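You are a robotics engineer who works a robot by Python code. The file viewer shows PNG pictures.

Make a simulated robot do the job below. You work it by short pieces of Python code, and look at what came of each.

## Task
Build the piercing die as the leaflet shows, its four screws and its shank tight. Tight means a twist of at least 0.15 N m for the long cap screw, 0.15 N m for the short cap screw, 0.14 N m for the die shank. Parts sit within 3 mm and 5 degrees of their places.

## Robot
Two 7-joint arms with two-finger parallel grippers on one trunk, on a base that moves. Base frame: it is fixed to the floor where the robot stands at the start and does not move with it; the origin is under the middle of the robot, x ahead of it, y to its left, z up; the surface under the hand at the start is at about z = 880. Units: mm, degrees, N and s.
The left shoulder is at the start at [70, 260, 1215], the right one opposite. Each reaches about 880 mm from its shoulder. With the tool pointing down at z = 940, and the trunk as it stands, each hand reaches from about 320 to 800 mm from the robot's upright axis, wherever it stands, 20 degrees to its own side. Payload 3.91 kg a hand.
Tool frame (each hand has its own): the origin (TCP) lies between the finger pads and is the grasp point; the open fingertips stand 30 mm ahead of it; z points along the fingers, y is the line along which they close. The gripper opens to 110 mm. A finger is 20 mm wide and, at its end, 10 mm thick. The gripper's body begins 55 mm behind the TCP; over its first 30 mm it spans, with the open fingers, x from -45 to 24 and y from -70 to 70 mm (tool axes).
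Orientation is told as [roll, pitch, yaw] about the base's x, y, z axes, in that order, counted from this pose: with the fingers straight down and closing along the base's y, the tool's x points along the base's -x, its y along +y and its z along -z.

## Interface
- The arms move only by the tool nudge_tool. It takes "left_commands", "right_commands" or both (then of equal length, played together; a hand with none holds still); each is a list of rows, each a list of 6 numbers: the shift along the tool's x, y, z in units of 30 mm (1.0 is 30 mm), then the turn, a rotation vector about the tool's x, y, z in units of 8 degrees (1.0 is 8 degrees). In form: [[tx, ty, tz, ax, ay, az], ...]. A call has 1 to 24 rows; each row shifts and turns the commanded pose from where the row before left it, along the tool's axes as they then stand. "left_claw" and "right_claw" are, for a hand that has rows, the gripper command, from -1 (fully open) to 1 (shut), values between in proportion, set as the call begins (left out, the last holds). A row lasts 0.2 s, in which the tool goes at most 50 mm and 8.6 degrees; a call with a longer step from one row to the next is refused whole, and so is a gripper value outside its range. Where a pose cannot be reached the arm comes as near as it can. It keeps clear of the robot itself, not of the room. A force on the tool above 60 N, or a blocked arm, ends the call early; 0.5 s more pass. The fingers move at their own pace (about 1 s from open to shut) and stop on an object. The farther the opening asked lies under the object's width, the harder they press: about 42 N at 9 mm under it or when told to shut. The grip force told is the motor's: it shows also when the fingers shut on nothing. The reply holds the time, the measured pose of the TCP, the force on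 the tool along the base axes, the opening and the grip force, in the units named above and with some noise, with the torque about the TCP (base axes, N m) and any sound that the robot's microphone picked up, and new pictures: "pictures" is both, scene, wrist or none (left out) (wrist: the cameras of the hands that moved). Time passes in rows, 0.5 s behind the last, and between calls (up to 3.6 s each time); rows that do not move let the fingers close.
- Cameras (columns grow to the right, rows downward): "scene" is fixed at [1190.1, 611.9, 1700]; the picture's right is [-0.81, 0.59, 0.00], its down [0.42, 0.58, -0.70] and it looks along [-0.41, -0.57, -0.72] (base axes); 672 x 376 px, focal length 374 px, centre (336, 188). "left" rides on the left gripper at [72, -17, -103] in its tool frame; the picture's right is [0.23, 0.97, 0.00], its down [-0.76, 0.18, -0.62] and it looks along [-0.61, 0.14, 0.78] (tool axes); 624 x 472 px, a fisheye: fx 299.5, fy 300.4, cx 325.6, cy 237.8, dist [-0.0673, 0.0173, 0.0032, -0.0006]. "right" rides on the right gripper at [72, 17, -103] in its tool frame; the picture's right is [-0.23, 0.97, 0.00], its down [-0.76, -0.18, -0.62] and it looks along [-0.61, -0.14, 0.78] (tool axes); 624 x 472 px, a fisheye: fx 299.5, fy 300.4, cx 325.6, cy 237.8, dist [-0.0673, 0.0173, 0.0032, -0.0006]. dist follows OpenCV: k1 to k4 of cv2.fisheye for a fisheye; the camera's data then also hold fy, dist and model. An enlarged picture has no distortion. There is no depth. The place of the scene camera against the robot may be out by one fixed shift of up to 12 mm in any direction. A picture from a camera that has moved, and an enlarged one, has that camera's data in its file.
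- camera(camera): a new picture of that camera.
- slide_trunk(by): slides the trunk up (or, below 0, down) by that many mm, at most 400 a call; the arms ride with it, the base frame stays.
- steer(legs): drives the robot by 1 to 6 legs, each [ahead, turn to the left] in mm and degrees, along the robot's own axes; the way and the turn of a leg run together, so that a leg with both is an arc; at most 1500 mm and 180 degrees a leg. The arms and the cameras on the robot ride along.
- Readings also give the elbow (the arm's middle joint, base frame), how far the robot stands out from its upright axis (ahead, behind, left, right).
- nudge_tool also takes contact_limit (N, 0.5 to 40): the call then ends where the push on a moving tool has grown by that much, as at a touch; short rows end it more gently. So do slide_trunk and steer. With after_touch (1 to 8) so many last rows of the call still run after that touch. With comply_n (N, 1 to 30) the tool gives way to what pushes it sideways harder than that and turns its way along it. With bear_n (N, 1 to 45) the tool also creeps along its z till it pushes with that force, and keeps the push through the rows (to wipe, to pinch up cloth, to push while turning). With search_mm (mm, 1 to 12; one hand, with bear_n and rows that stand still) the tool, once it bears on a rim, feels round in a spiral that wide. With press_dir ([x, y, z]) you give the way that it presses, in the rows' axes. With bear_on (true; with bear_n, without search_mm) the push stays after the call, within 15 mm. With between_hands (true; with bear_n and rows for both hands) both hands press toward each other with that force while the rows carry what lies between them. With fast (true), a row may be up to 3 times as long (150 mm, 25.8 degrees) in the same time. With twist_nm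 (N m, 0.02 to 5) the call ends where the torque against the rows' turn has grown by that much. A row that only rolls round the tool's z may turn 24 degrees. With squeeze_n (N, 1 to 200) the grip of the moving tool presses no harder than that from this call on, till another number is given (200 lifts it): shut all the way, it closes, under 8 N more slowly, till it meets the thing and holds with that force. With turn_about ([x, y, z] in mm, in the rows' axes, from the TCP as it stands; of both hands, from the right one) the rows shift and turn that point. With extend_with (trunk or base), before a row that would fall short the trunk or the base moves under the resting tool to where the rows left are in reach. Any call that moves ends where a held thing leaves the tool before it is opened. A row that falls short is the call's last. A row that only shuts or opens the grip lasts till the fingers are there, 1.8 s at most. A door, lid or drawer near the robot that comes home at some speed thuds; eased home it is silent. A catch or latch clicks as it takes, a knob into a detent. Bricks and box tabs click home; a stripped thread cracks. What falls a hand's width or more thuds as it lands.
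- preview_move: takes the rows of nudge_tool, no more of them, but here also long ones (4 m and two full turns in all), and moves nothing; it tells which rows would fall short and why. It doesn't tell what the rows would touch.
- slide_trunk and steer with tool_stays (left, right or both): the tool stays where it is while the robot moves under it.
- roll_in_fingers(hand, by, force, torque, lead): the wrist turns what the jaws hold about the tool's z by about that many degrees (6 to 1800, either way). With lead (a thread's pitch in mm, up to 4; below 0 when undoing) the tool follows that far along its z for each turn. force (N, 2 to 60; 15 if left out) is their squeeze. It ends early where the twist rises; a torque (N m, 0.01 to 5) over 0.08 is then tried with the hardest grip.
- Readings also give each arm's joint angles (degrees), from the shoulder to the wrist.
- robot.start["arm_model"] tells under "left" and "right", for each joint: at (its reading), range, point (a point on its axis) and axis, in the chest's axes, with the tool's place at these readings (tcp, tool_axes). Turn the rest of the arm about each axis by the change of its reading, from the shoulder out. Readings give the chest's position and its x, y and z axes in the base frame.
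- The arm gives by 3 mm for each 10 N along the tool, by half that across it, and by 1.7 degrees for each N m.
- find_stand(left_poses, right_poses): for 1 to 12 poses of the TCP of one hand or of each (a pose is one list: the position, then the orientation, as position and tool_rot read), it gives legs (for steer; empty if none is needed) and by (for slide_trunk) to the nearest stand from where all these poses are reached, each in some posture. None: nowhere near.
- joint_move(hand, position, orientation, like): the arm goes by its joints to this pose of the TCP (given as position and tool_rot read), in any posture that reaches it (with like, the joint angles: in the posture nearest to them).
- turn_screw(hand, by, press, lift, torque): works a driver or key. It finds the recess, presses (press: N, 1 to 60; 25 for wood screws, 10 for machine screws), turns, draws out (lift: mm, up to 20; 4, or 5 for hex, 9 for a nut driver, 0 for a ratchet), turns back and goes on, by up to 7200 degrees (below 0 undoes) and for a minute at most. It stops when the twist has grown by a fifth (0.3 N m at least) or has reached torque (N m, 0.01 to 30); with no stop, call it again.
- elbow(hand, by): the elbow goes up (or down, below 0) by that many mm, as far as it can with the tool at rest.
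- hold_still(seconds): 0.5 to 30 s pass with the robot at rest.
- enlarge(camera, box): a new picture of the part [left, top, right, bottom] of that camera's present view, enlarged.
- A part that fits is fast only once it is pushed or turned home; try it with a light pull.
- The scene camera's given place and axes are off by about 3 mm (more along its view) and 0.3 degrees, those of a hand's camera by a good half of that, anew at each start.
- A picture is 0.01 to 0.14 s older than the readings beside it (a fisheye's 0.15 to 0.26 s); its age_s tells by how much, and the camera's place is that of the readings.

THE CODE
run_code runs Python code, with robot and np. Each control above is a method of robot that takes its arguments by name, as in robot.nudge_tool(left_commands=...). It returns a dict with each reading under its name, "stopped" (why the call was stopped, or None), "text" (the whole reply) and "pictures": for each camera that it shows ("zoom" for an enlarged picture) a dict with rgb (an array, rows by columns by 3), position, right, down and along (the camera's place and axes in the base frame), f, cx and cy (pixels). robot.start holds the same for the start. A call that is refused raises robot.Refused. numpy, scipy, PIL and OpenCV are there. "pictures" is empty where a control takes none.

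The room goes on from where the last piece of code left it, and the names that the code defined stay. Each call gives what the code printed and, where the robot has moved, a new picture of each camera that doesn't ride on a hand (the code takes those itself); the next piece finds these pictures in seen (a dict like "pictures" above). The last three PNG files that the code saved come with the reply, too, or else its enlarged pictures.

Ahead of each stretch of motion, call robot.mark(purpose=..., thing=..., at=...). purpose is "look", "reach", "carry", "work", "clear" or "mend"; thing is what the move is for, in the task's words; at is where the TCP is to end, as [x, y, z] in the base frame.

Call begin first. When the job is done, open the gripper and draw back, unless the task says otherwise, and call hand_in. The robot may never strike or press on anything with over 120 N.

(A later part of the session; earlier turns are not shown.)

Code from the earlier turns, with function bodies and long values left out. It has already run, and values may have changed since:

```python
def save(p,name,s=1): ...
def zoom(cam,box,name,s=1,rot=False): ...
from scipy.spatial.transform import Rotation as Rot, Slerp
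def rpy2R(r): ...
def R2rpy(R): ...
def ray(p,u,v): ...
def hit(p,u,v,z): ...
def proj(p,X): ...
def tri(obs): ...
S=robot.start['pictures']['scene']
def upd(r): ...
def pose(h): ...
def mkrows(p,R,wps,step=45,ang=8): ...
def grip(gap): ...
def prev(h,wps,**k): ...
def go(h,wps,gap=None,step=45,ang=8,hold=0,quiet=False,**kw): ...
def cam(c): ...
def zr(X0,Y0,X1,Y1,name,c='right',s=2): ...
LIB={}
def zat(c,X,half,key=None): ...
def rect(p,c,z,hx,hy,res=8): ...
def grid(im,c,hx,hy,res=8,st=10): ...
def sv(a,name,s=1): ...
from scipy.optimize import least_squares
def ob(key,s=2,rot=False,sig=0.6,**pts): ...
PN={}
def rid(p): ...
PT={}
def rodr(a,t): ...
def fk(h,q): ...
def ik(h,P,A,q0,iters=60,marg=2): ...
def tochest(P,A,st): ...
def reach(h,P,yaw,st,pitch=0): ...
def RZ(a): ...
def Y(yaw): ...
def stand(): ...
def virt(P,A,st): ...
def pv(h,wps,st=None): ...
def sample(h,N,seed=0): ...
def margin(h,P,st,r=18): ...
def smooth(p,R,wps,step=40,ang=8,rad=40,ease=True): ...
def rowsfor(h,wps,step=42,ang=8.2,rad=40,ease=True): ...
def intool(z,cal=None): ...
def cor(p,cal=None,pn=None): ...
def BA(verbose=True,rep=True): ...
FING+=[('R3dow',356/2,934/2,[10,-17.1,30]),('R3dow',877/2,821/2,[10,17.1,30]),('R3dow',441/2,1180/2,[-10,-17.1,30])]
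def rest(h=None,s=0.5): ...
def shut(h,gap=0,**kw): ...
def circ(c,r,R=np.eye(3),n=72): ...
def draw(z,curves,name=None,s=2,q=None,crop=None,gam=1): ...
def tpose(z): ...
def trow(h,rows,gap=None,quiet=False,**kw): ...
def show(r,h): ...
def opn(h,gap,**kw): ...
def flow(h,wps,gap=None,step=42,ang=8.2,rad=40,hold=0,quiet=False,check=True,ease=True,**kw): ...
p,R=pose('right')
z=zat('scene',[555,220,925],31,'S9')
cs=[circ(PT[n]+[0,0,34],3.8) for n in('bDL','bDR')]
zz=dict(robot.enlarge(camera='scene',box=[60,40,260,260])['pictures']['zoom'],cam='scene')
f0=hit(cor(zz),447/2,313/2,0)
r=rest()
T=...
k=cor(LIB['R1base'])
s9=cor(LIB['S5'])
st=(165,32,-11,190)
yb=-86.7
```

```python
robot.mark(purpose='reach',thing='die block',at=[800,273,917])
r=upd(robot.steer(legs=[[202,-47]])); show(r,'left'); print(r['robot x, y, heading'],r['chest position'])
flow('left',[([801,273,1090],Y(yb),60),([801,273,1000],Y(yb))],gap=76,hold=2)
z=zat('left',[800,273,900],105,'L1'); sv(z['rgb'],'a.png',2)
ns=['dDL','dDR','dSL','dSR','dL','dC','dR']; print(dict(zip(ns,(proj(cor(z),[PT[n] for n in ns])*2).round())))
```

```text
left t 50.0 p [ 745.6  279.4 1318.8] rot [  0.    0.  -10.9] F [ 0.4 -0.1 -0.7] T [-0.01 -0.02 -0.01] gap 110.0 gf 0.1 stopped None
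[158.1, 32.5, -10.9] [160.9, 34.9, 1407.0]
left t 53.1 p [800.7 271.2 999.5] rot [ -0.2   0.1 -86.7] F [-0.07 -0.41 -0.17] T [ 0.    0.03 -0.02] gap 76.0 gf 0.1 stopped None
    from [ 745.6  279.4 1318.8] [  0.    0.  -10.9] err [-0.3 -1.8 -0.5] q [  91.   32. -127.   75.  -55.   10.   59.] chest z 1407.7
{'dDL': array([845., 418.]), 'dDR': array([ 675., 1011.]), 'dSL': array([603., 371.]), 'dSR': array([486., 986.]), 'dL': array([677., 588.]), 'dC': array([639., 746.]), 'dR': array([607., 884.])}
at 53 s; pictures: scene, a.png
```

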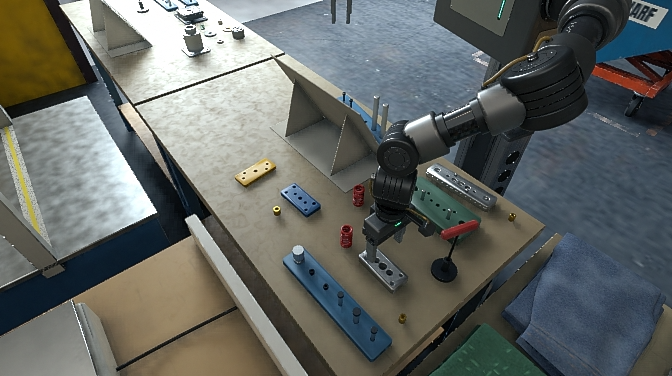

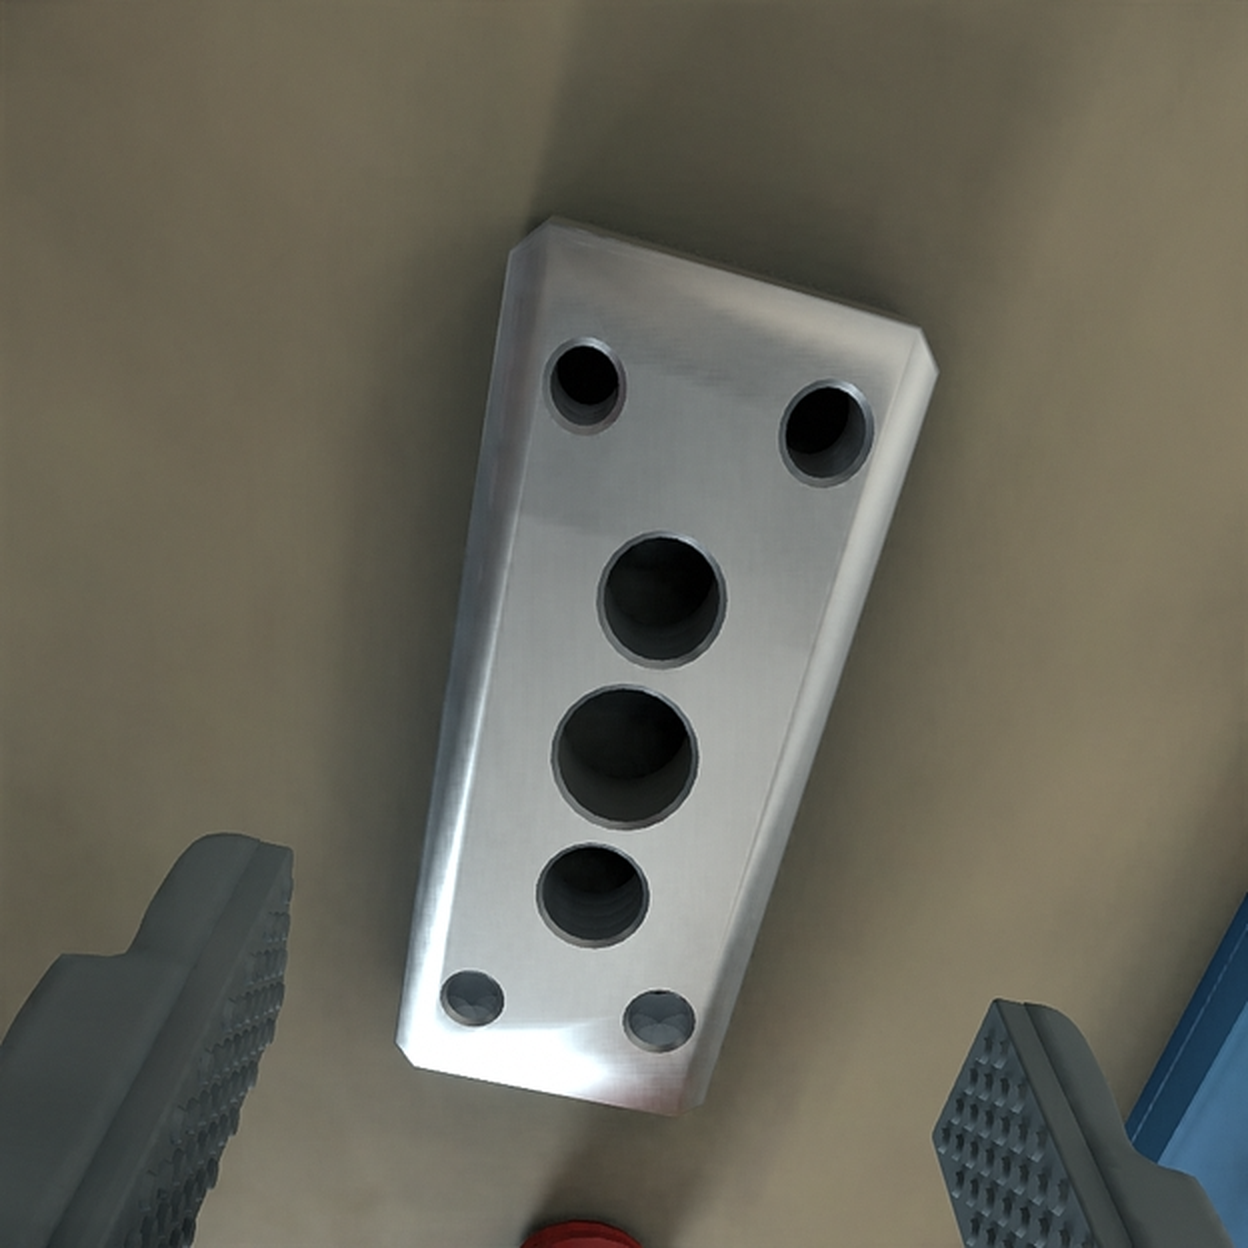

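```python
ob('L1',dSL=(585,385),dDL=(826,433),dL=(662,600),dC=(625.5,757),dR=(593,895),dSR=(472.5,997.5),dDR=(659,1021))
FING+=[('L1',292/2,849/2,[10,-39,30]),('L1',997/2,998/2,[10,39,30]),('L1',933/2,1137/2,[-10,39,30])]
BA(ns+['bC','bDL','bDR'])
z=LIB['L1']; print([hit(intool(z),X/2,Y_/2,30) for X,Y_ in((292,849),(997,998),(933,1137))]); print(PN[rid(z)])
q=cor(z); zt=PT['dC'][2]
cn=[hit(q,X/2,Y_/2,zt) for X,Y_ in((509,252),(552,219),(920,328),(938,372),(415,1066),(397,1043),(680,1116))]
print(np.array(cn))
def ang(a,b): d=np.array(b)-a; return np.degrees(np.arctan2(-d[0],d[1]))
print('yaw',ang(PT['dDR'],PT['dDL']),ang(PT['dSR'],PT['dSL']),'base',ang(PT['bDR'],PT['bDL']),ang(PT['bPR'],PT['bPL']))
for n,(a,b) in dict(dD=((779,433),(874,433)),dS=((544,385),(626,385)),dL=((597,600),(727,600)),dC=((552,757),(699,757))).items(): print(n,np.linalg.norm(hit(q,a[0]/2,a[1]/2,zt)-hit(q,b[0]/2,b[1]/2,zt)))
```

```text
cost 28.0
scene [ 1.8   4.93  6.58  0.02  0.1  -0.01] sd [2.25 2.5  1.76 0.12 0.12 0.1 ]
left [-0.48 -2.36 -0.7  -0.02 -0.22 -0.02] sd [0.52 0.49 0.82 0.12 0.13 0.11]
right [-0.91  0.78  0.51  0.07  0.06 -0.09] sd [0.35 0.41 0.74 0.11 0.1  0.12]
bC [548.89 216.88 909.37] [0.41 0.42 0.91]
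bDL [561.74 265.66 909.28] [0.43 0.45 0.92]
bDR [567.53 175.07 909.33] [0.39 0.44 0.91]
dC [798.66 273.23 899.92] [0.55 0.56 1.05]
dDL [811.85 321.97 900.34] [0.58 0.58 1.1 ]
dDR [817.16 230.82 899.82] [0.56 0.65 1.13]
dL [797.38 296.11 899.9 ] [0.56 0.56 1.05]
dR [799.98 250.3  900.08] [0.55 0.57 1.04]
dSL [780.24 318.22 899.9 ] [0.56 0.55 1.04]
dSR [785.34 226.47 900.14] [0.53 0.56 1.02]
[array([  9.53, -38.96,  30.  ]), array([ 9.59, 38.98, 30.  ]), array([-9.99, 38.95, 30.  ])]
[ 0.41  0.22 -0.2   0.02 -0.02  0.  ]
[[767.6  329.11 899.92]
 [771.84 333.74 899.92]
 [819.   336.03 899.92]
 [823.15 332.32 899.92]
 [778.48 209.89 899.92]
 [774.58 213.68 899.92]
 [826.61 212.98 899.92]]
yaw 3.3306727212925558 3.1809867932912614 base 3.655726824413793 3.710652059837656
dD 12.45141367107922
dS 10.556907149539434
dL 18.29265167362972
dC 22.204934385169153
at 53 s; pictures: none, as the robot has not moved
```

```python
robot.mark(purpose='reach',thing='die block',at=[798.7,273.2,918])
flow('left',[([798.7,273.2,945],Y(yb))],step=25,ease=False)
flow('left',[([798.7,273.2,918],Y(yb))],step=6,hold=1,contact_limit=8,ease=False)
r=shut('left'); rest(); G=pose('left')
z=zat('left',[799,273,900],125,'L2'); sv(z['rgb'],'a.png',2)
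print(dict(zip(ns,(proj(cor(z),[PT[n] for n in ns])*2).round())))
```

```text
left t 54.1 p [798.5 273.2 944.6] rot [  0.   -0.1 -86.7] F [ 0.1 -0.2  0. ] T [-0.01  0.01  0.03] gap 76.0 gf 0.1 stopped None
    from [800.7 271.2 999.5] [ -0.2   0.1 -86.7] err [-0.2  0.  -0.4] q [  83.   31. -124.   68.  -52.    8.   56.] chest z 1405.2
left t 55.6 p [799.5 274.5 918.9] rot [  0.   -0.1 -86.7] F [ 0.4 -0.5 -0.4] T [0.   0.   0.03] gap 76.0 gf 0.1 stopped None
    from [798.5 273.2 944.6] [  0.   -0.1 -86.7] err [0.8 1.3 0.9] q [  80.   30. -124.   64.  -50.    8.   54.] chest z 1405.1
left t 56.8 p [799.5 274.4 918.6] rot [  0.   -0.1 -86.7] F [0.23 0.   0.61] T [-0.15 -0.06  0.04] gap 55.8 gf 41.8 stopped None
{'dDL': array([920., 321.]), 'dDR': array([686., 973.]), 'dSL': array([590., 260.]), 'dSR': array([459., 950.]), 'dL': array([693., 523.]), 'dC': array([644., 700.]), 'dR': array([605., 847.])}
at 57 s; pictures: scene, a.png
```

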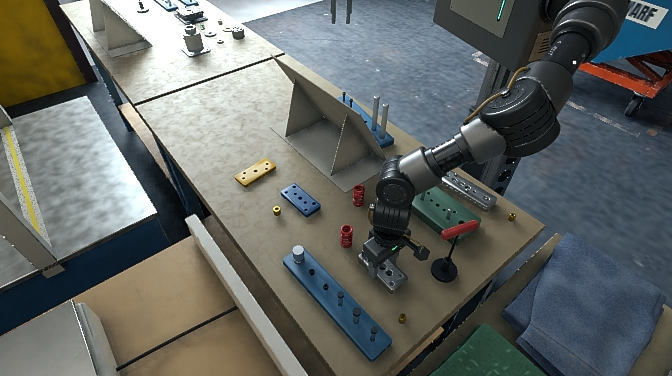

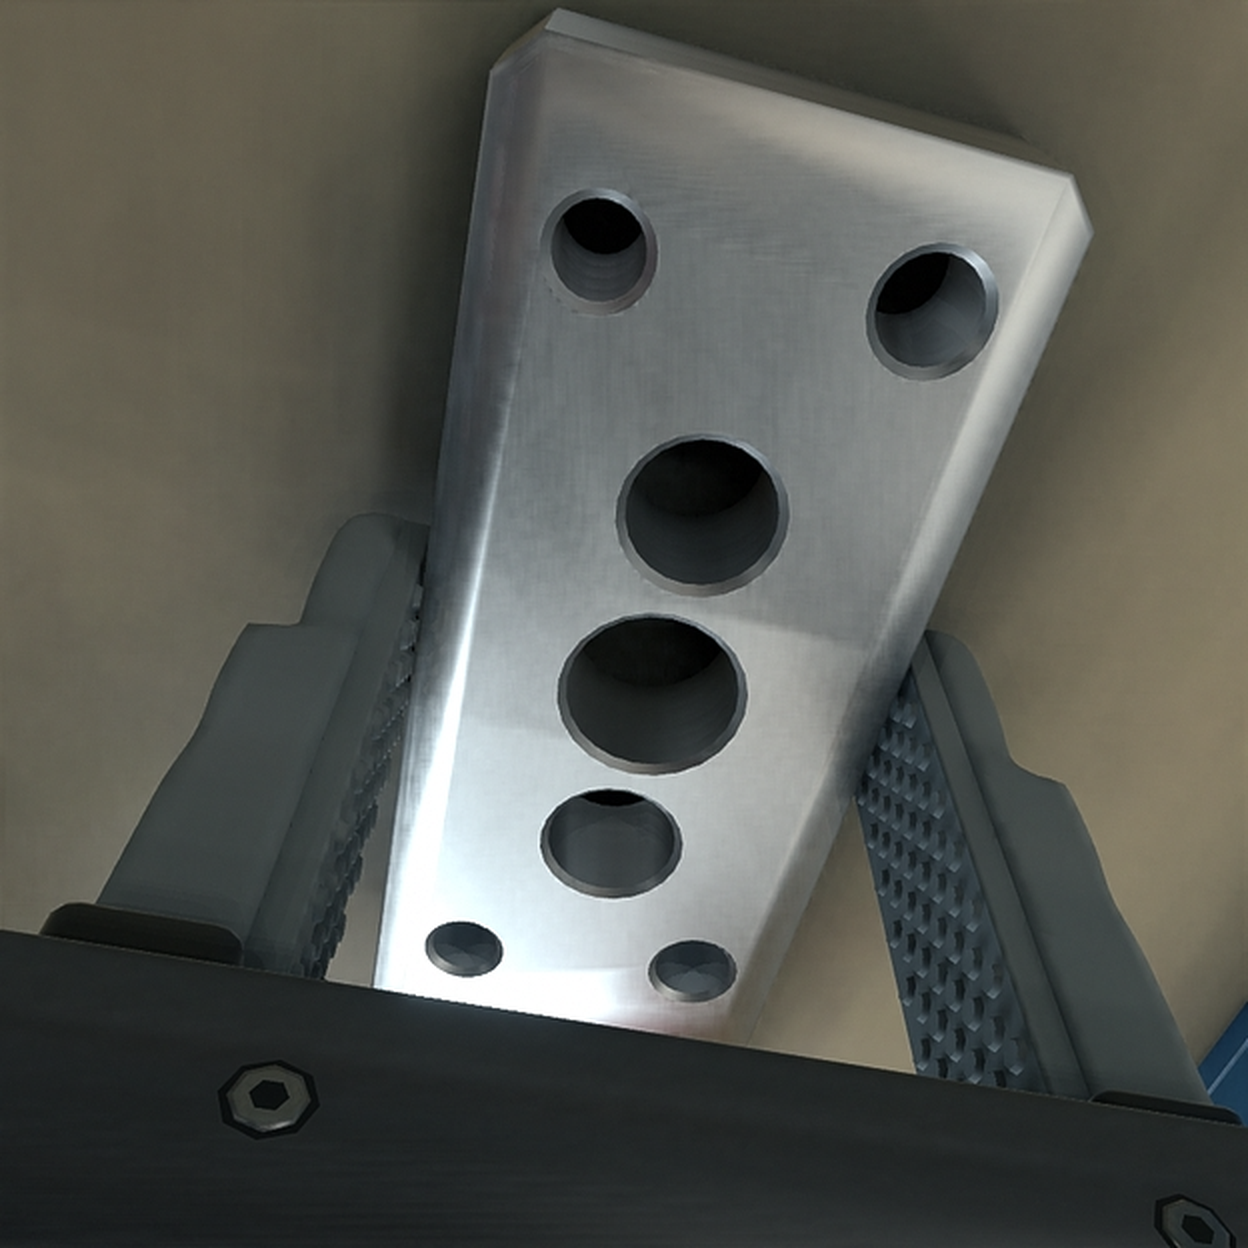

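```python
def fitpat(q,pat,pts,x0,s=2,free=(0,1,2,3,4,5)):
    """pat: name->(a,b,c) in the part's frame; pose x=(t, rotvec deg) in the frame of camera q"""
    ns_=list(pts); A=np.array([pat[n] for n in ns_],float); uv=np.array([pts[n] for n in ns_],float)/s; x0=np.array(x0,float); free=list(free)
    def full(v): x=x0.copy(); x[free]=v; return x
    def f(v):
        x=full(v); return (proj(q,A@Rot.from_rotvec(x[3:],degrees=True).as_matrix().T+x[:3])-uv).ravel()
    r=least_squares(f,x0[free]); return full(r.x),np.abs(r.fun).max()
def frame(c,yaw): return np.array(c),RZ(yaw)
cb=np.mean([PT[n] for n in('bPL','bPR','bC','bL','bR')],0)
print('base',cb,{n:(RZ(3.68).T@(PT[n]-cb)).round(2) for n in PT if n[0]=='b' and n!='bush2'})
cd=np.mean([PT[n] for n in('dC','dL','dR')],0)
print('block',{n:(RZ(3.27).T@(PT[n]-cd)).round(2) for n in ns})
# pattern in tool axes: x along the part toward the camera, y across (+ = far side), z down
patB={n:(lambda v:(v[1],v[0],0))(RZ(3.27).T@(PT[n]-cd)) for n in ns}
pts=dict(dSL=(600,251),dDL=(932.5,311),dL=(702,515),dC=(652.5,693),dR=(611,842.5),dSR=(464,948),dDR=(692,970))
xb,e=fitpat(intool(LIB['L2']),patB,pts,[0,0,18,0,0,0]); print(xb,e)
robot.mark(purpose='carry',thing='die block',at=[549,217,946])
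p,R=pose('left'); yb2=-86.3
flow('left',[(p+[0,0,70],R,35),([730,225,1005],Y(yb2)),([549,218,1005],Y(yb2),15),([549,218,991],Y(yb2))],step=30,hold=2)
z=zat('left',[548,250,935],125,'L3'); sv(z['rgb'],'a.png',2)
print((proj(cor(z),[PT['bPL'],PT['bDL']+[0,0,34]])*2).round())
z=zat('scene',[555,220,945],31,'S10'); sv(z['rgb'],'b.png',2)
```

```text
base [548.83 216.86 909.26] {'bC': array([0.06, 0.02, 0.12]), 'bDL': array([16.01, 47.87,  0.02]), 'bDR': array([ 15.98, -42.9 ,   0.07]), 'bL': array([ 0.09, 22.99, -0.05]), 'bPL': array([-0.09, 83.97, -0.21]), 'bPR': array([ -0.  , -83.96,   0.  ]), 'bR': array([ -0.05, -23.02,   0.13]), 'bSL': array([-16.09,  45.73,   0.09]), 'bSR': array([-15.96, -45.9 ,   0.25])}
block {'dDL': array([15.94, 47.93,  0.38]), 'dDR': array([ 16.03, -43.37,  -0.15]), 'dSL': array([-15.84,  45.99,  -0.06]), 'dSR': array([-15.98, -45.9 ,   0.18]), 'dL': array([ 0.01, 22.94, -0.07]), 'dC': array([-0.01,  0.02, -0.05]), 'dR': array([  0.  , -22.95,   0.11])}
[-0.   -0.18 18.36  0.76  0.05  0.13] 0.9421475513330506
left t 60.6 p [548.6 217.7 987.3] rot [  0.2   0.2 -86.1] F [ 0.02  0.09 -9.65] T [ 0.03 -0.02 -0.02] gap 55.8 gf 42.2 stopped None
    from [799.5 274.4 918.6] [  0.   -0.1 -86.7] err [-0.4 -0.3 -3.7] q [  84.   36. -123.  129.  -63.  -26.  103.] chest z 1408.3
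[[670. 386.]
 [726. 741.]]
at 61 s; pictures: scene, a.png, b.png
```

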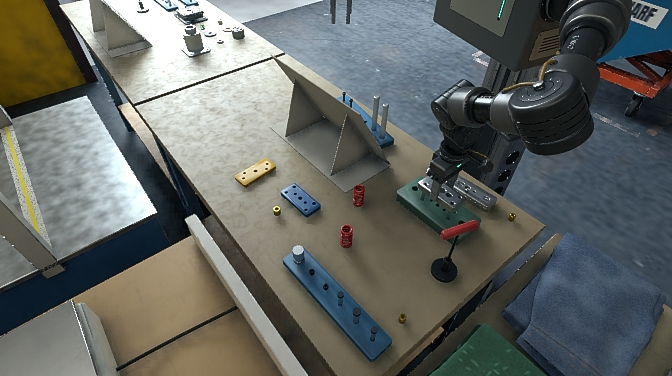

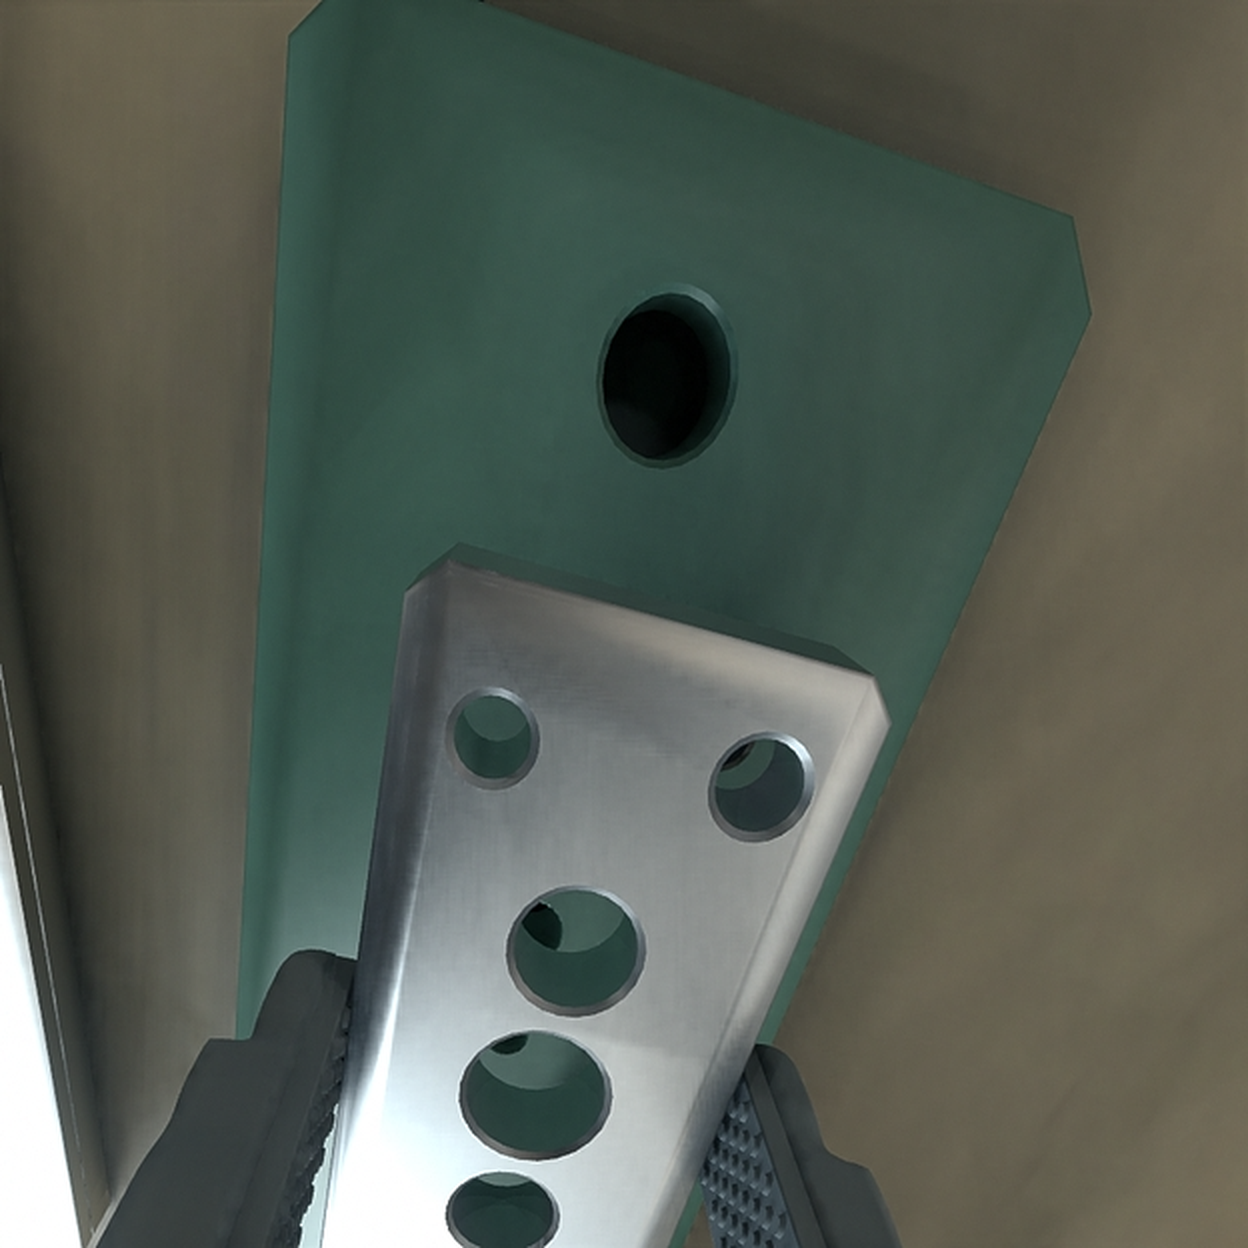

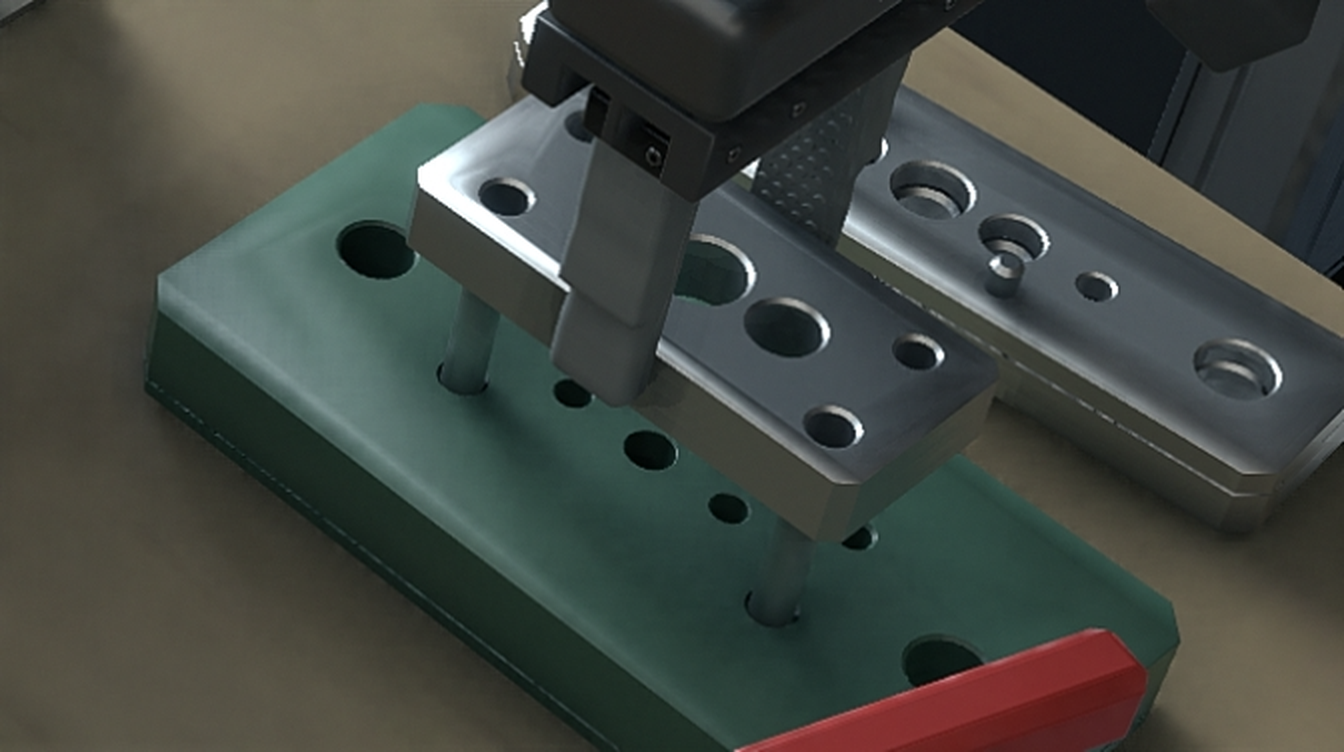

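```python
def ctr(q,X,Y_,zp,r,s=2,R=np.eye(3)):
    """true centre of a circle of radius r in the plane z=zp whose picture (bounding box) is centred at X,Y"""
    c=hit(q,X/s,Y_/s,zp); t=np.array([X/s,Y_/s]); uv=t.copy()
    for i in range(3):
        p=proj(q,circ(c,r,R)); m=(p.max(0)+p.min(0))/2; uv+=t-m; c=hit(q,uv[0],uv[1],zp)
    return c
BY=3.68; BC=np.array([548.85,216.87,909.3])
def BP(a,b,dz=0): return BC+RZ(BY)@np.array([a,b,dz],float)   # a: across (far +), b: along (left +)
z=LIB['L3']; q=cor(z); tp,tR=z['tp'],z['tR']
off=ctr(q,668,375.5,BC[2],10.2)-BP(0,84); print('base seen offset',off)
pts=dict(dSL=(493,737.5),dDL=(762,786.5),dL=(576,950.5),dC=(535.5,1094.5))
qi=intool(z)
for n,r_ in zip(pts,(5.3,6.2,9.15,11.1)): print(n,ctr(qi,*pts[n],18.4,r_),np.array(patB[n]))
for n,(a,b) in dict(DL=(16,47.9),DR=(16,-42.9)).items(): print(n,tR.T@(BP(a,b,34)+off-tp))
cs=[circ(BP(16,47.9,34)+off,3.8),circ(BP(16,47.9,32.8)+off,5),circ(BP(0,84)+off,10.2),circ(BP(0,23)+off,4.5),circ(BP(-16,45.8)+off,5)]
draw(z,cs,'a.png',s=4,crop=(900,500,1800,2150),gam=.7)
```

```text
base seen offset [-0.68  0.47  0.  ]
dSL [ 45.79 -15.97  18.4 ] [ 45.99 -15.84   0.  ]
dDL [47.67 16.06 18.4 ] [47.93 15.94  0.  ]
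dL [22.67 -0.07 18.4 ] [22.94  0.01  0.  ]
dC [-0.28 -0.13 18.4 ] [ 0.02 -0.01  0.  ]
DL [47.35 15.57 44.22]
DR [-43.45  15.22  43.9 ]
at 61 s; pictures: a.png
```

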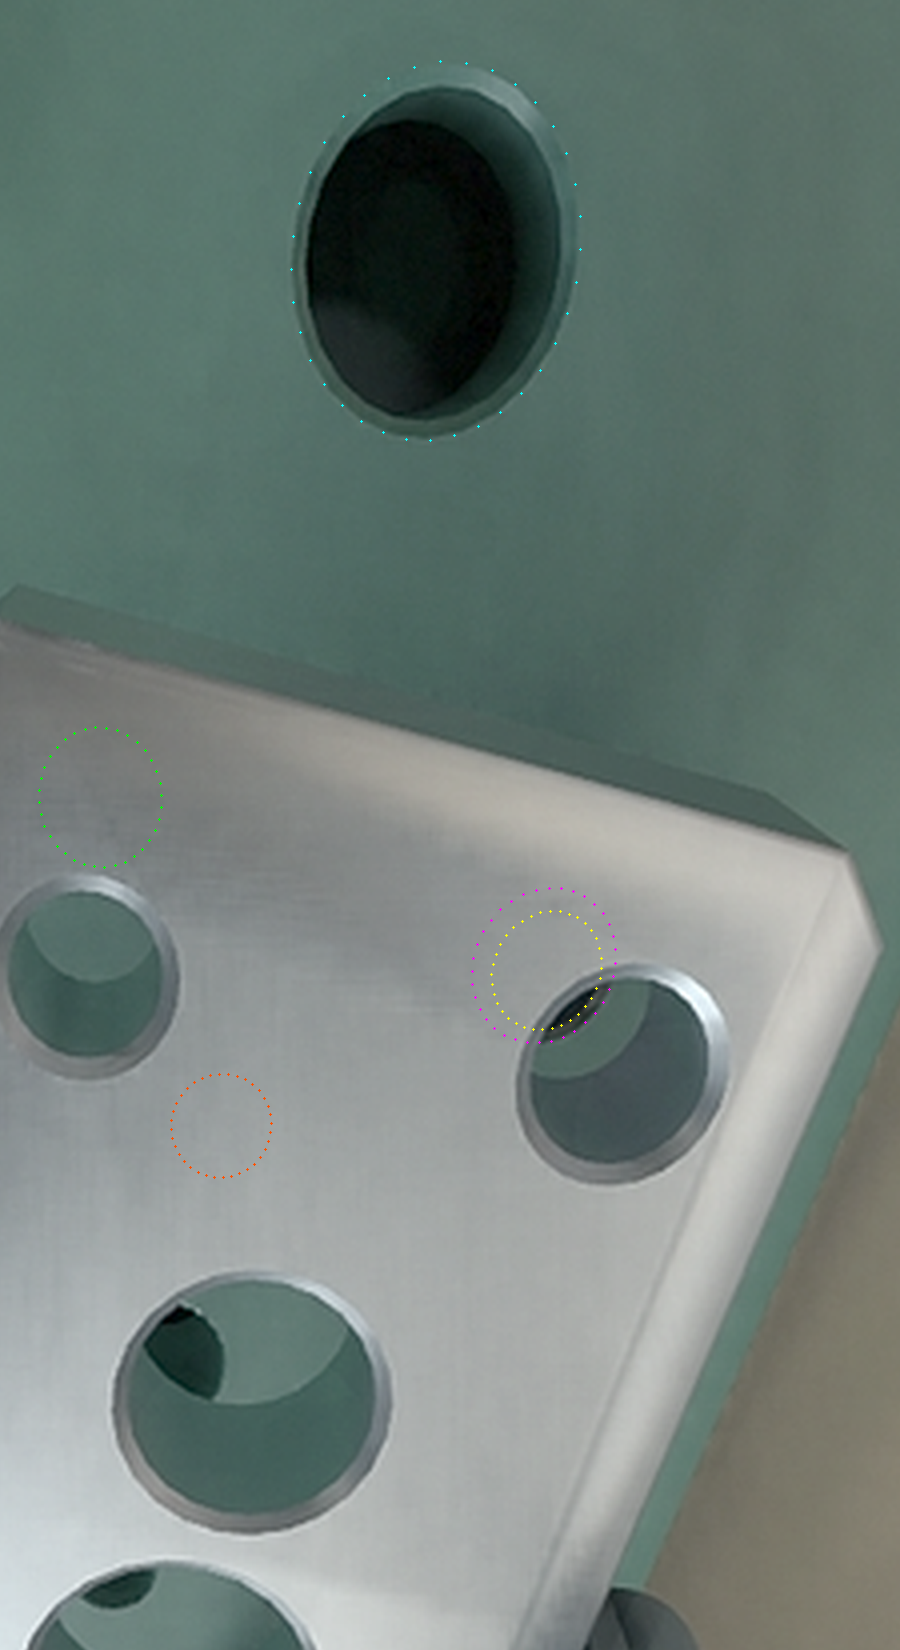

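```python
robot.mark(purpose='work',thing='die block',at=[548.3,217.4,946])
r=trow('left',[[-.25,-.5,3]]+[[0,0,3]]*16,contact_limit=16)
```

```text
left t 64.6 p [548.7 217.1 947.8] rot [ -0.1  -0.1 -86.1] F [-0.5 -0.2 -8.3] T [ 0.02 -0.01  0.02] gap 55.8 gf 42.2 stopped stopped in row 17 (left hand): the force on the tool changed by as much as was asked; the commanded pose now lies on the row's line, as far along as the tool got
    stopped in row 17 (left hand): the force on the tool changed by as much as was asked; the commanded pose now lies on the row's line, as far along as the tool got
at 65 s; pictures: scene
```

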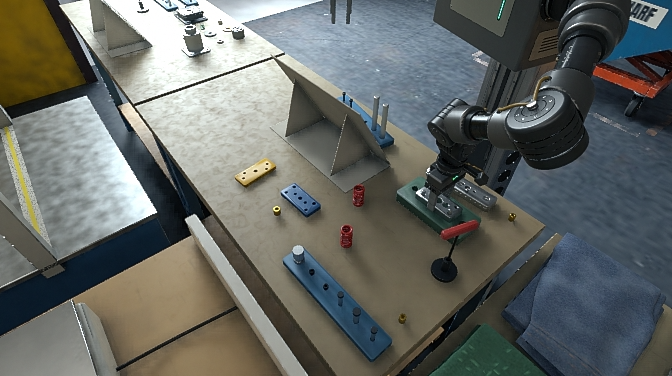

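```python
b2=hit(cor(LIB['Srack2']),1201/2,539/2,900); print(b2)
robot.mark(purpose='clear',thing='die block',at=[549,217,1000])
r=opn('left',68); show(r,'left'); p,R=pose('left')
robot.mark(purpose='reach',thing='small die button',at=[b2[0],b2[1],923])
flow('left',[(p+[0,0,55],R,25),([600,217,1003],R)],step=40,ease=False,quiet=True) if False else None
p,R=pose('left')
w=[(p+[0,0,60],R,30),([760,235,1010],Y(yb2),70),([b2[0],b2[1],1000],Y(yb2),30),([b2[0],b2[1],962],Y(yb2))]
flow('left',w,gap=66,hold=2)
z=zat('left',b2,55,'L4'); draw(z,[circ(b2,8)],'a.png',s=1.5); print(proj(cor(z),b2)*1.5)
z=zat('scene',[550,217,925],31,'S11'); draw(z,[circ(BP(0,0,20),11.1),circ(BP(16,47.9,34),3.8),circ(BP(-16,-45.9,20),5.3)],'b.png',crop=(200,100,1100,700))
```

```text
[848.25 397.72 900.  ]
left t 65.2 p [548.5 216.6 947.9] rot [  0.   -0.1 -86.1] F [-0.22 -0.12 -2.3 ] T [-0.02  0.03 -0.04] gap 67.7 gf 0.2 stopped None
left t 68.4 p [849.2 397.7 962.8] rot [  0.1   0.2 -86.7] F [0.39 0.22 0.29] T [-0.02  0.02  0.  ] gap 65.8 gf 0.0 stopped None
    from [548.5 216.6 947.9] [  0.   -0.1 -86.1] err [ 0.95 -0.02  0.8 ] q [  81.   33. -127.   44.  -53.   23.   35.] chest z 1410.2
[[499.74 547.68]]
at 68 s; pictures: scene, a.png, b.png
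```

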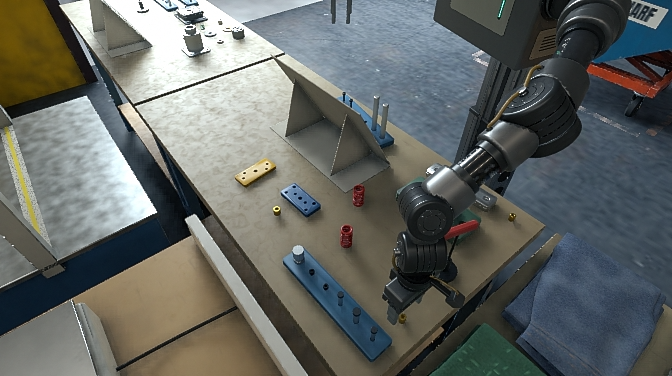

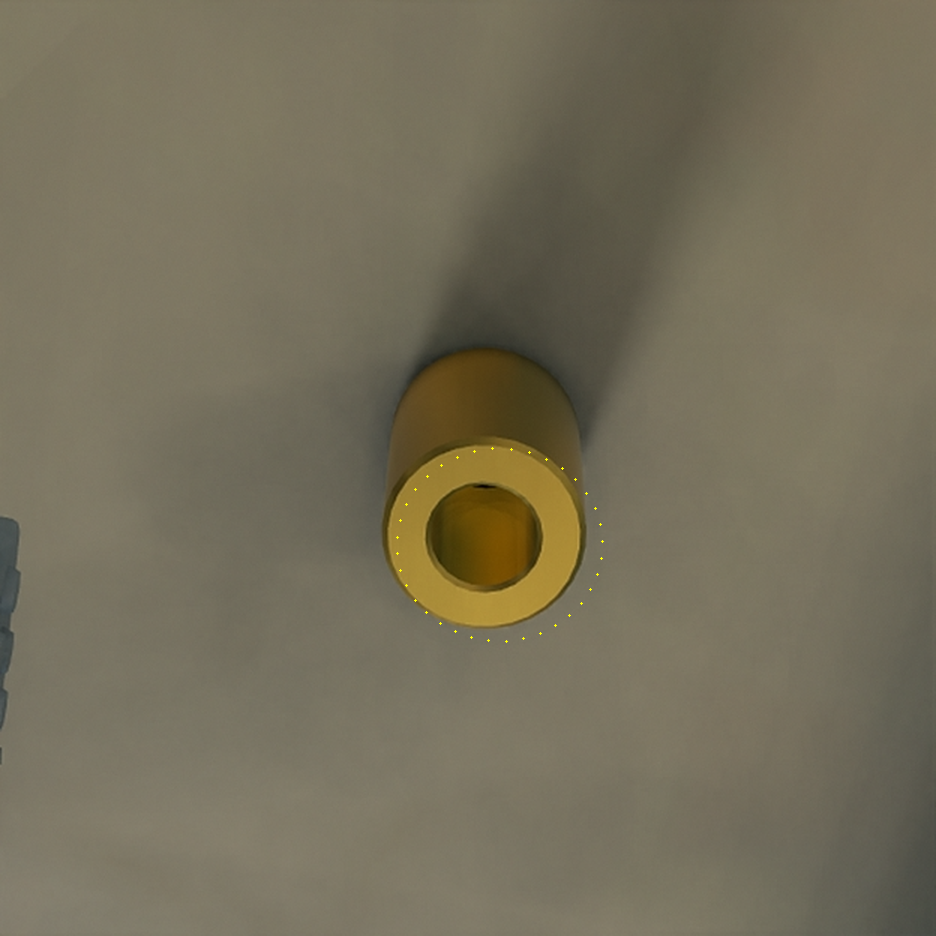

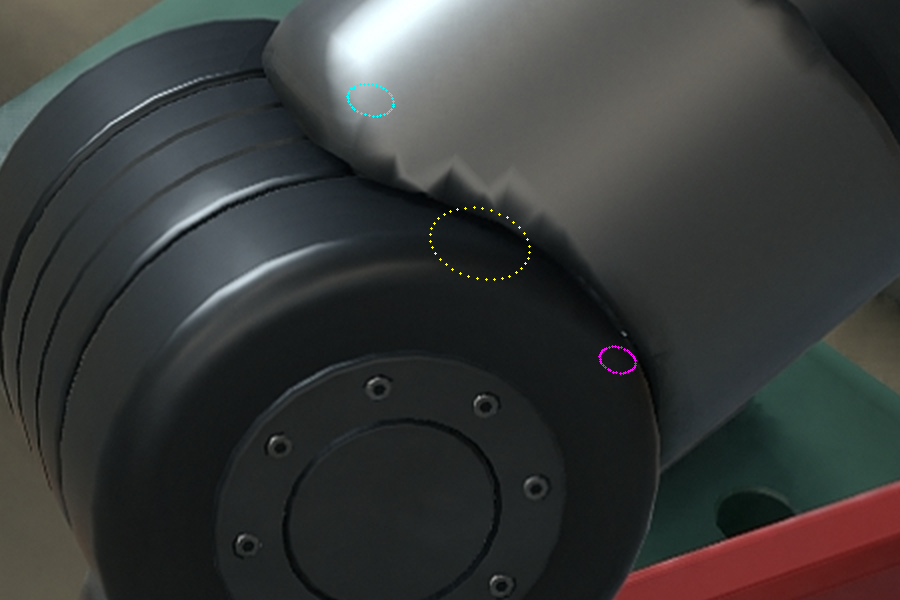

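```python
z=LIB['L4']; b2=ctr(cor(z),484.5,537,900,4.5,1.5); print(b2)
flow('left',[([b2[0],b2[1],940],Y(yb2)),([b2[0],b2[1],923],Y(yb2))],gap=30,step=9,hold=1)
r=shut('left'); G=pose('left')
robot.mark(purpose='carry',thing='small die button',at=list(BP(0,23,51)))
tg=BP(0,23,20)
w=[(G[0]+[0,0,75],G[1],40),([760,230,1010],Y(yb2),70),([600,225,1005],Y(yb2),30),(tg+[0,0,70],Y(yb2),15),(tg+[0,0,53],Y(yb2))]
flow('left',w,hold=2)
z=zat('left',tg+[0,0,5],80,'L5'); sv(z['rgb'],'a.png',2)
print((proj(cor(z),[BP(0,23,20),BP(-16,45.9,20),BP(16,47.9,34)])*2).round())
```

```text
[846.88 398.17 900.  ]
left t 70.1 p [847.1 398.8 923.3] rot [  0.2   0.2 -86.2] F [-0.3  0.4  0.7] T [ 0.   -0.01 -0.04] gap 29.5 gf 0.1 stopped None
    from [849.2 397.7 962.8] [  0.1   0.2 -86.7] err [0.22 0.63 0.3 ] q [  75.   30. -128.   36.  -49.   25.   35.] chest z 1410.2
left t 70.9 p [847.2 398.8 923.1] rot [  0.2   0.2 -86.2] F [0.01 0.29 0.3 ] T [0.01 0.01 0.01] gap 15.0 gf 42.2 stopped None
left t 74.4 p [546.  237.8 982.8] rot [  0.1  -0.2 -86.2] F [-0.03 -0.27 -0.6 ] T [-0.07  0.01  0.02] gap 15.0 gf 42.1 stopped None
    from [847.2 398.8 923.1] [  0.2   0.2 -86.2] err [-1.37 -2.02  0.5 ] q [  79.   42. -117.  129.  -66.  -27.   98.] chest z 1407.3
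[[648. 667.]
 [512. 345.]
 [954. 486.]]
at 74 s; pictures: scene, a.png
```

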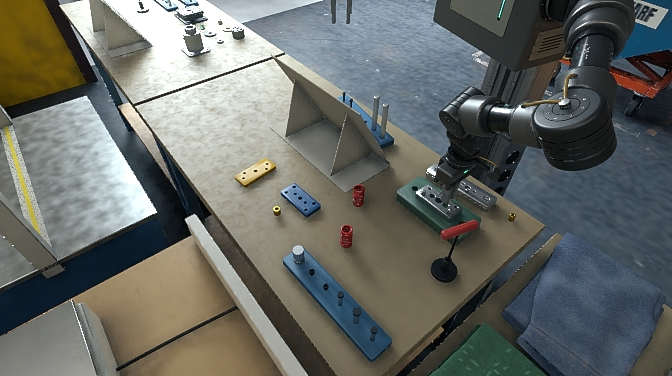

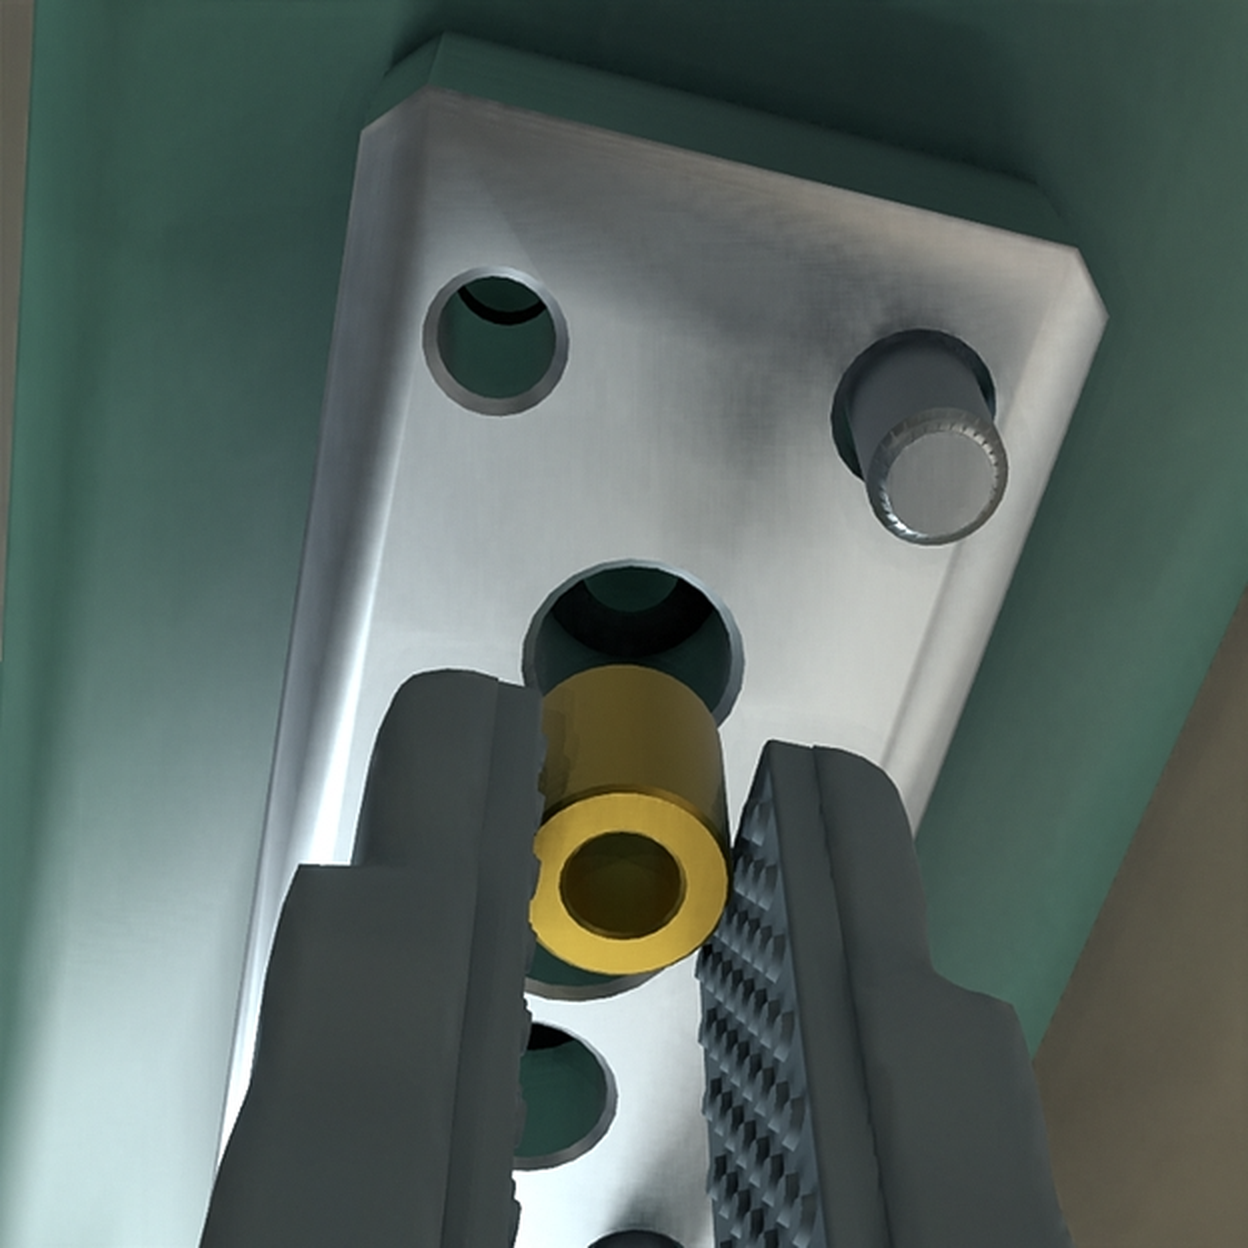

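```python
z=LIB['L5']; qi=intool(z); tp,tR=z['tp'],z['tR']; zh=tp[2]-929.3
held=ctr(qi,622.5,885,23.1,4.6); sc=ctr(qi,496,341,zh,5.3); print('held',held,'screw hole',sc,'pred',tR.T@(BP(-16,45.9,20)-tp))
hole=sc+tR.T@(BP(0,23,20)-BP(-16,45.9,20)); print('hole',hole,proj(qi,circ(hole,9.15)).min(0)*2,proj(qi,circ(hole,9.15)).max(0)*2, 'bottom rim',proj(qi,circ(held+[0,0,19.5],7.9)).min(0)*2)
d=hole-held; print(d)
robot.mark(purpose='work',thing='small die button',at=list(BP(0,23,51)))
r=trow('left',[[d[0]/2,d[1]/2,3]]*2+[[0,0,2.6]]*6,contact_limit=8)
```

```text
held [-0.63 -0.17 23.1 ] screw hole [ 24.91 -15.75  53.5 ] pred [ 25.05 -14.54  53.39]
hole [ 1.98  0.2  53.61] [522.21 558.69] [744.53 764.72] bottom rim [521.79 662.97]
[ 2.6   0.38 30.51]
left t 76.4 p [547.3 241.3 962.6] rot [  0.1  -0.1 -86.2] F [-0.3  0.2 -0.4] T [ 0.01  0.   -0.01] gap 15.0 gf 42.0 stopped None
at 76 s; pictures: scene
```

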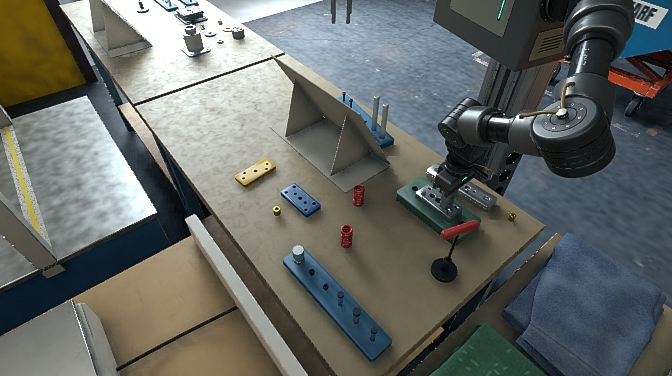

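```python
robot.mark(purpose='clear',thing='small die button',at=[547,241,1000])
r=trow('left',[[0,0,0]]*3,gap=27)
z=zat('left',BP(0,23,20),70,'L6'); draw(z,[circ(BP(0,23,20),7.9)],'a.png',s=1.5)
```

```text
left t 77.6 p [547.5 241.2 962.5] rot [  0.1  -0.2 -86.2] F [-0.31 -0.17 -0.12] T [ 0.   -0.02  0.01] gap 26.7 gf 0.1 stopped None
at 78 s; pictures: scene, a.png
```

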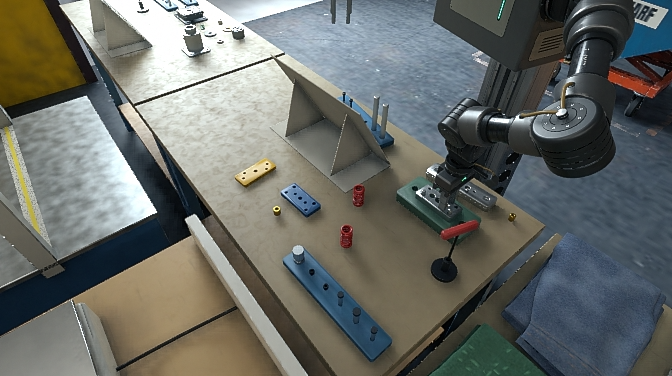

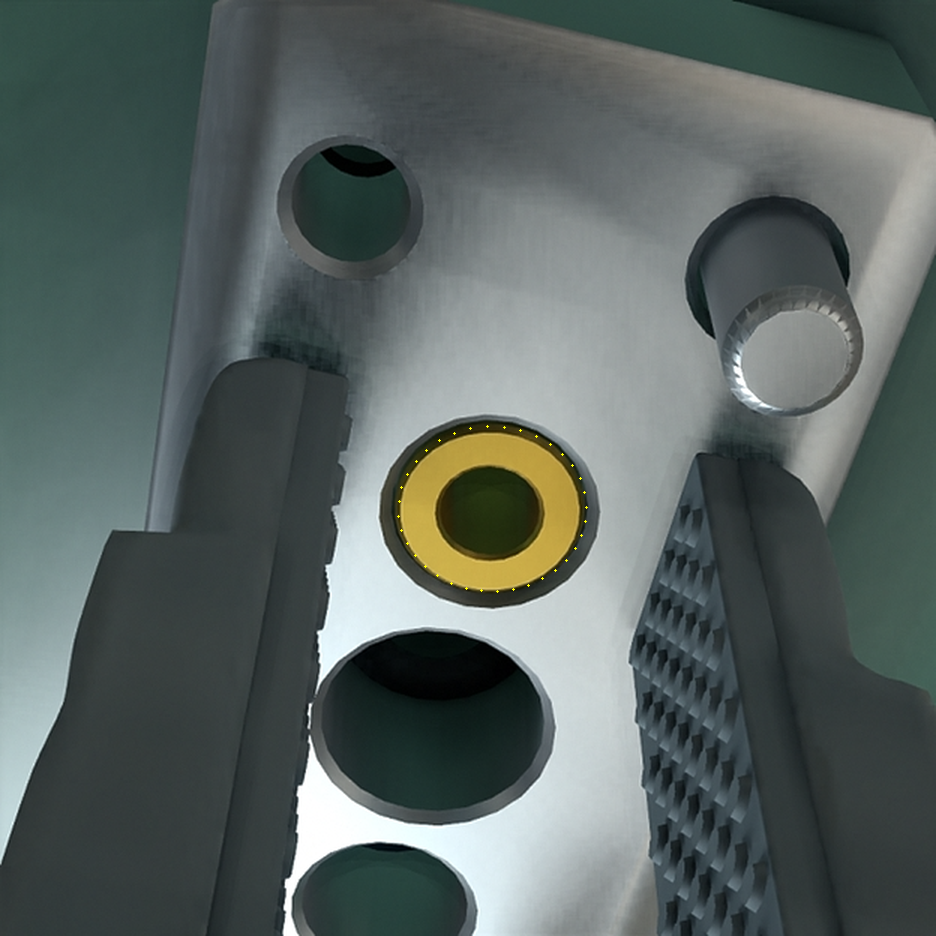

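```python
k=cor(LIB['Sblue']); b1=hit(k,638/2,579/2,900); print(b1)
SP={n:hit(k,X/2,Y_/2,896) for n,(X,Y_) in dict(C=(847,484),D1=(794,382),D2=(969,531),S1=(722,432),S2=(898,587)).items()}; print(SP)
Sc=cor(S); print('b3',hit(Sc,512,214,900))
s0=stand(); print(s0)
for hd in (-40,-44,-48):
    st=(s0[0],s0[1],hd,s0[3])
    print(hd,pv('left',[([560,235,1010],Y(yb2),),([720,180,1015],Y(yb2))],None),'|',pv('left',[([720,180,1015],Y(yb2)),([b1[0],b1[1],990],Y(yb2)),([b1[0],b1[1],920],Y(yb2))],st),margin('left',[b1[0],b1[1],920],st))
b3=hit(Sc,512,214,900)
for hd in (5,12,18):
    st=(s0[0],s0[1],hd,s0[3])
    print(hd,pv('left',[([680,200,1015],Y(yb2)),([549,217,1000],Y(yb2)),([549,217,960],Y(yb2)),([549,217,1000],Y(yb2)),([b3[0],b3[1],1000],Y(yb2)),([b3[0],b3[1],922],Y(yb2))],st))
```

```text
[917.78 -42.84 900.  ]
{'C': array([841.  , -42.13, 896.  ]), 'D1': array([830.66, -91.98, 896.  ]), 'D2': array([820.17,  -1.79, 896.  ]), 'S1': array([862.03, -86.11, 896.  ]), 'S2': array([851.49,   4.88, 896.  ])}
b3 [398.57 355.72 900.  ]
(158.1, 32.5, -10.9, 192.29999999999995)
-40 every row is in reach | every row is in reach 26
-44 every row is in reach | every row is in reach 26
-48 every row is in reach | every row is in reach 30
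5 every row is in reach
12 every row is in reach
18 every row is in reach
at 78 s; pictures: scene
```

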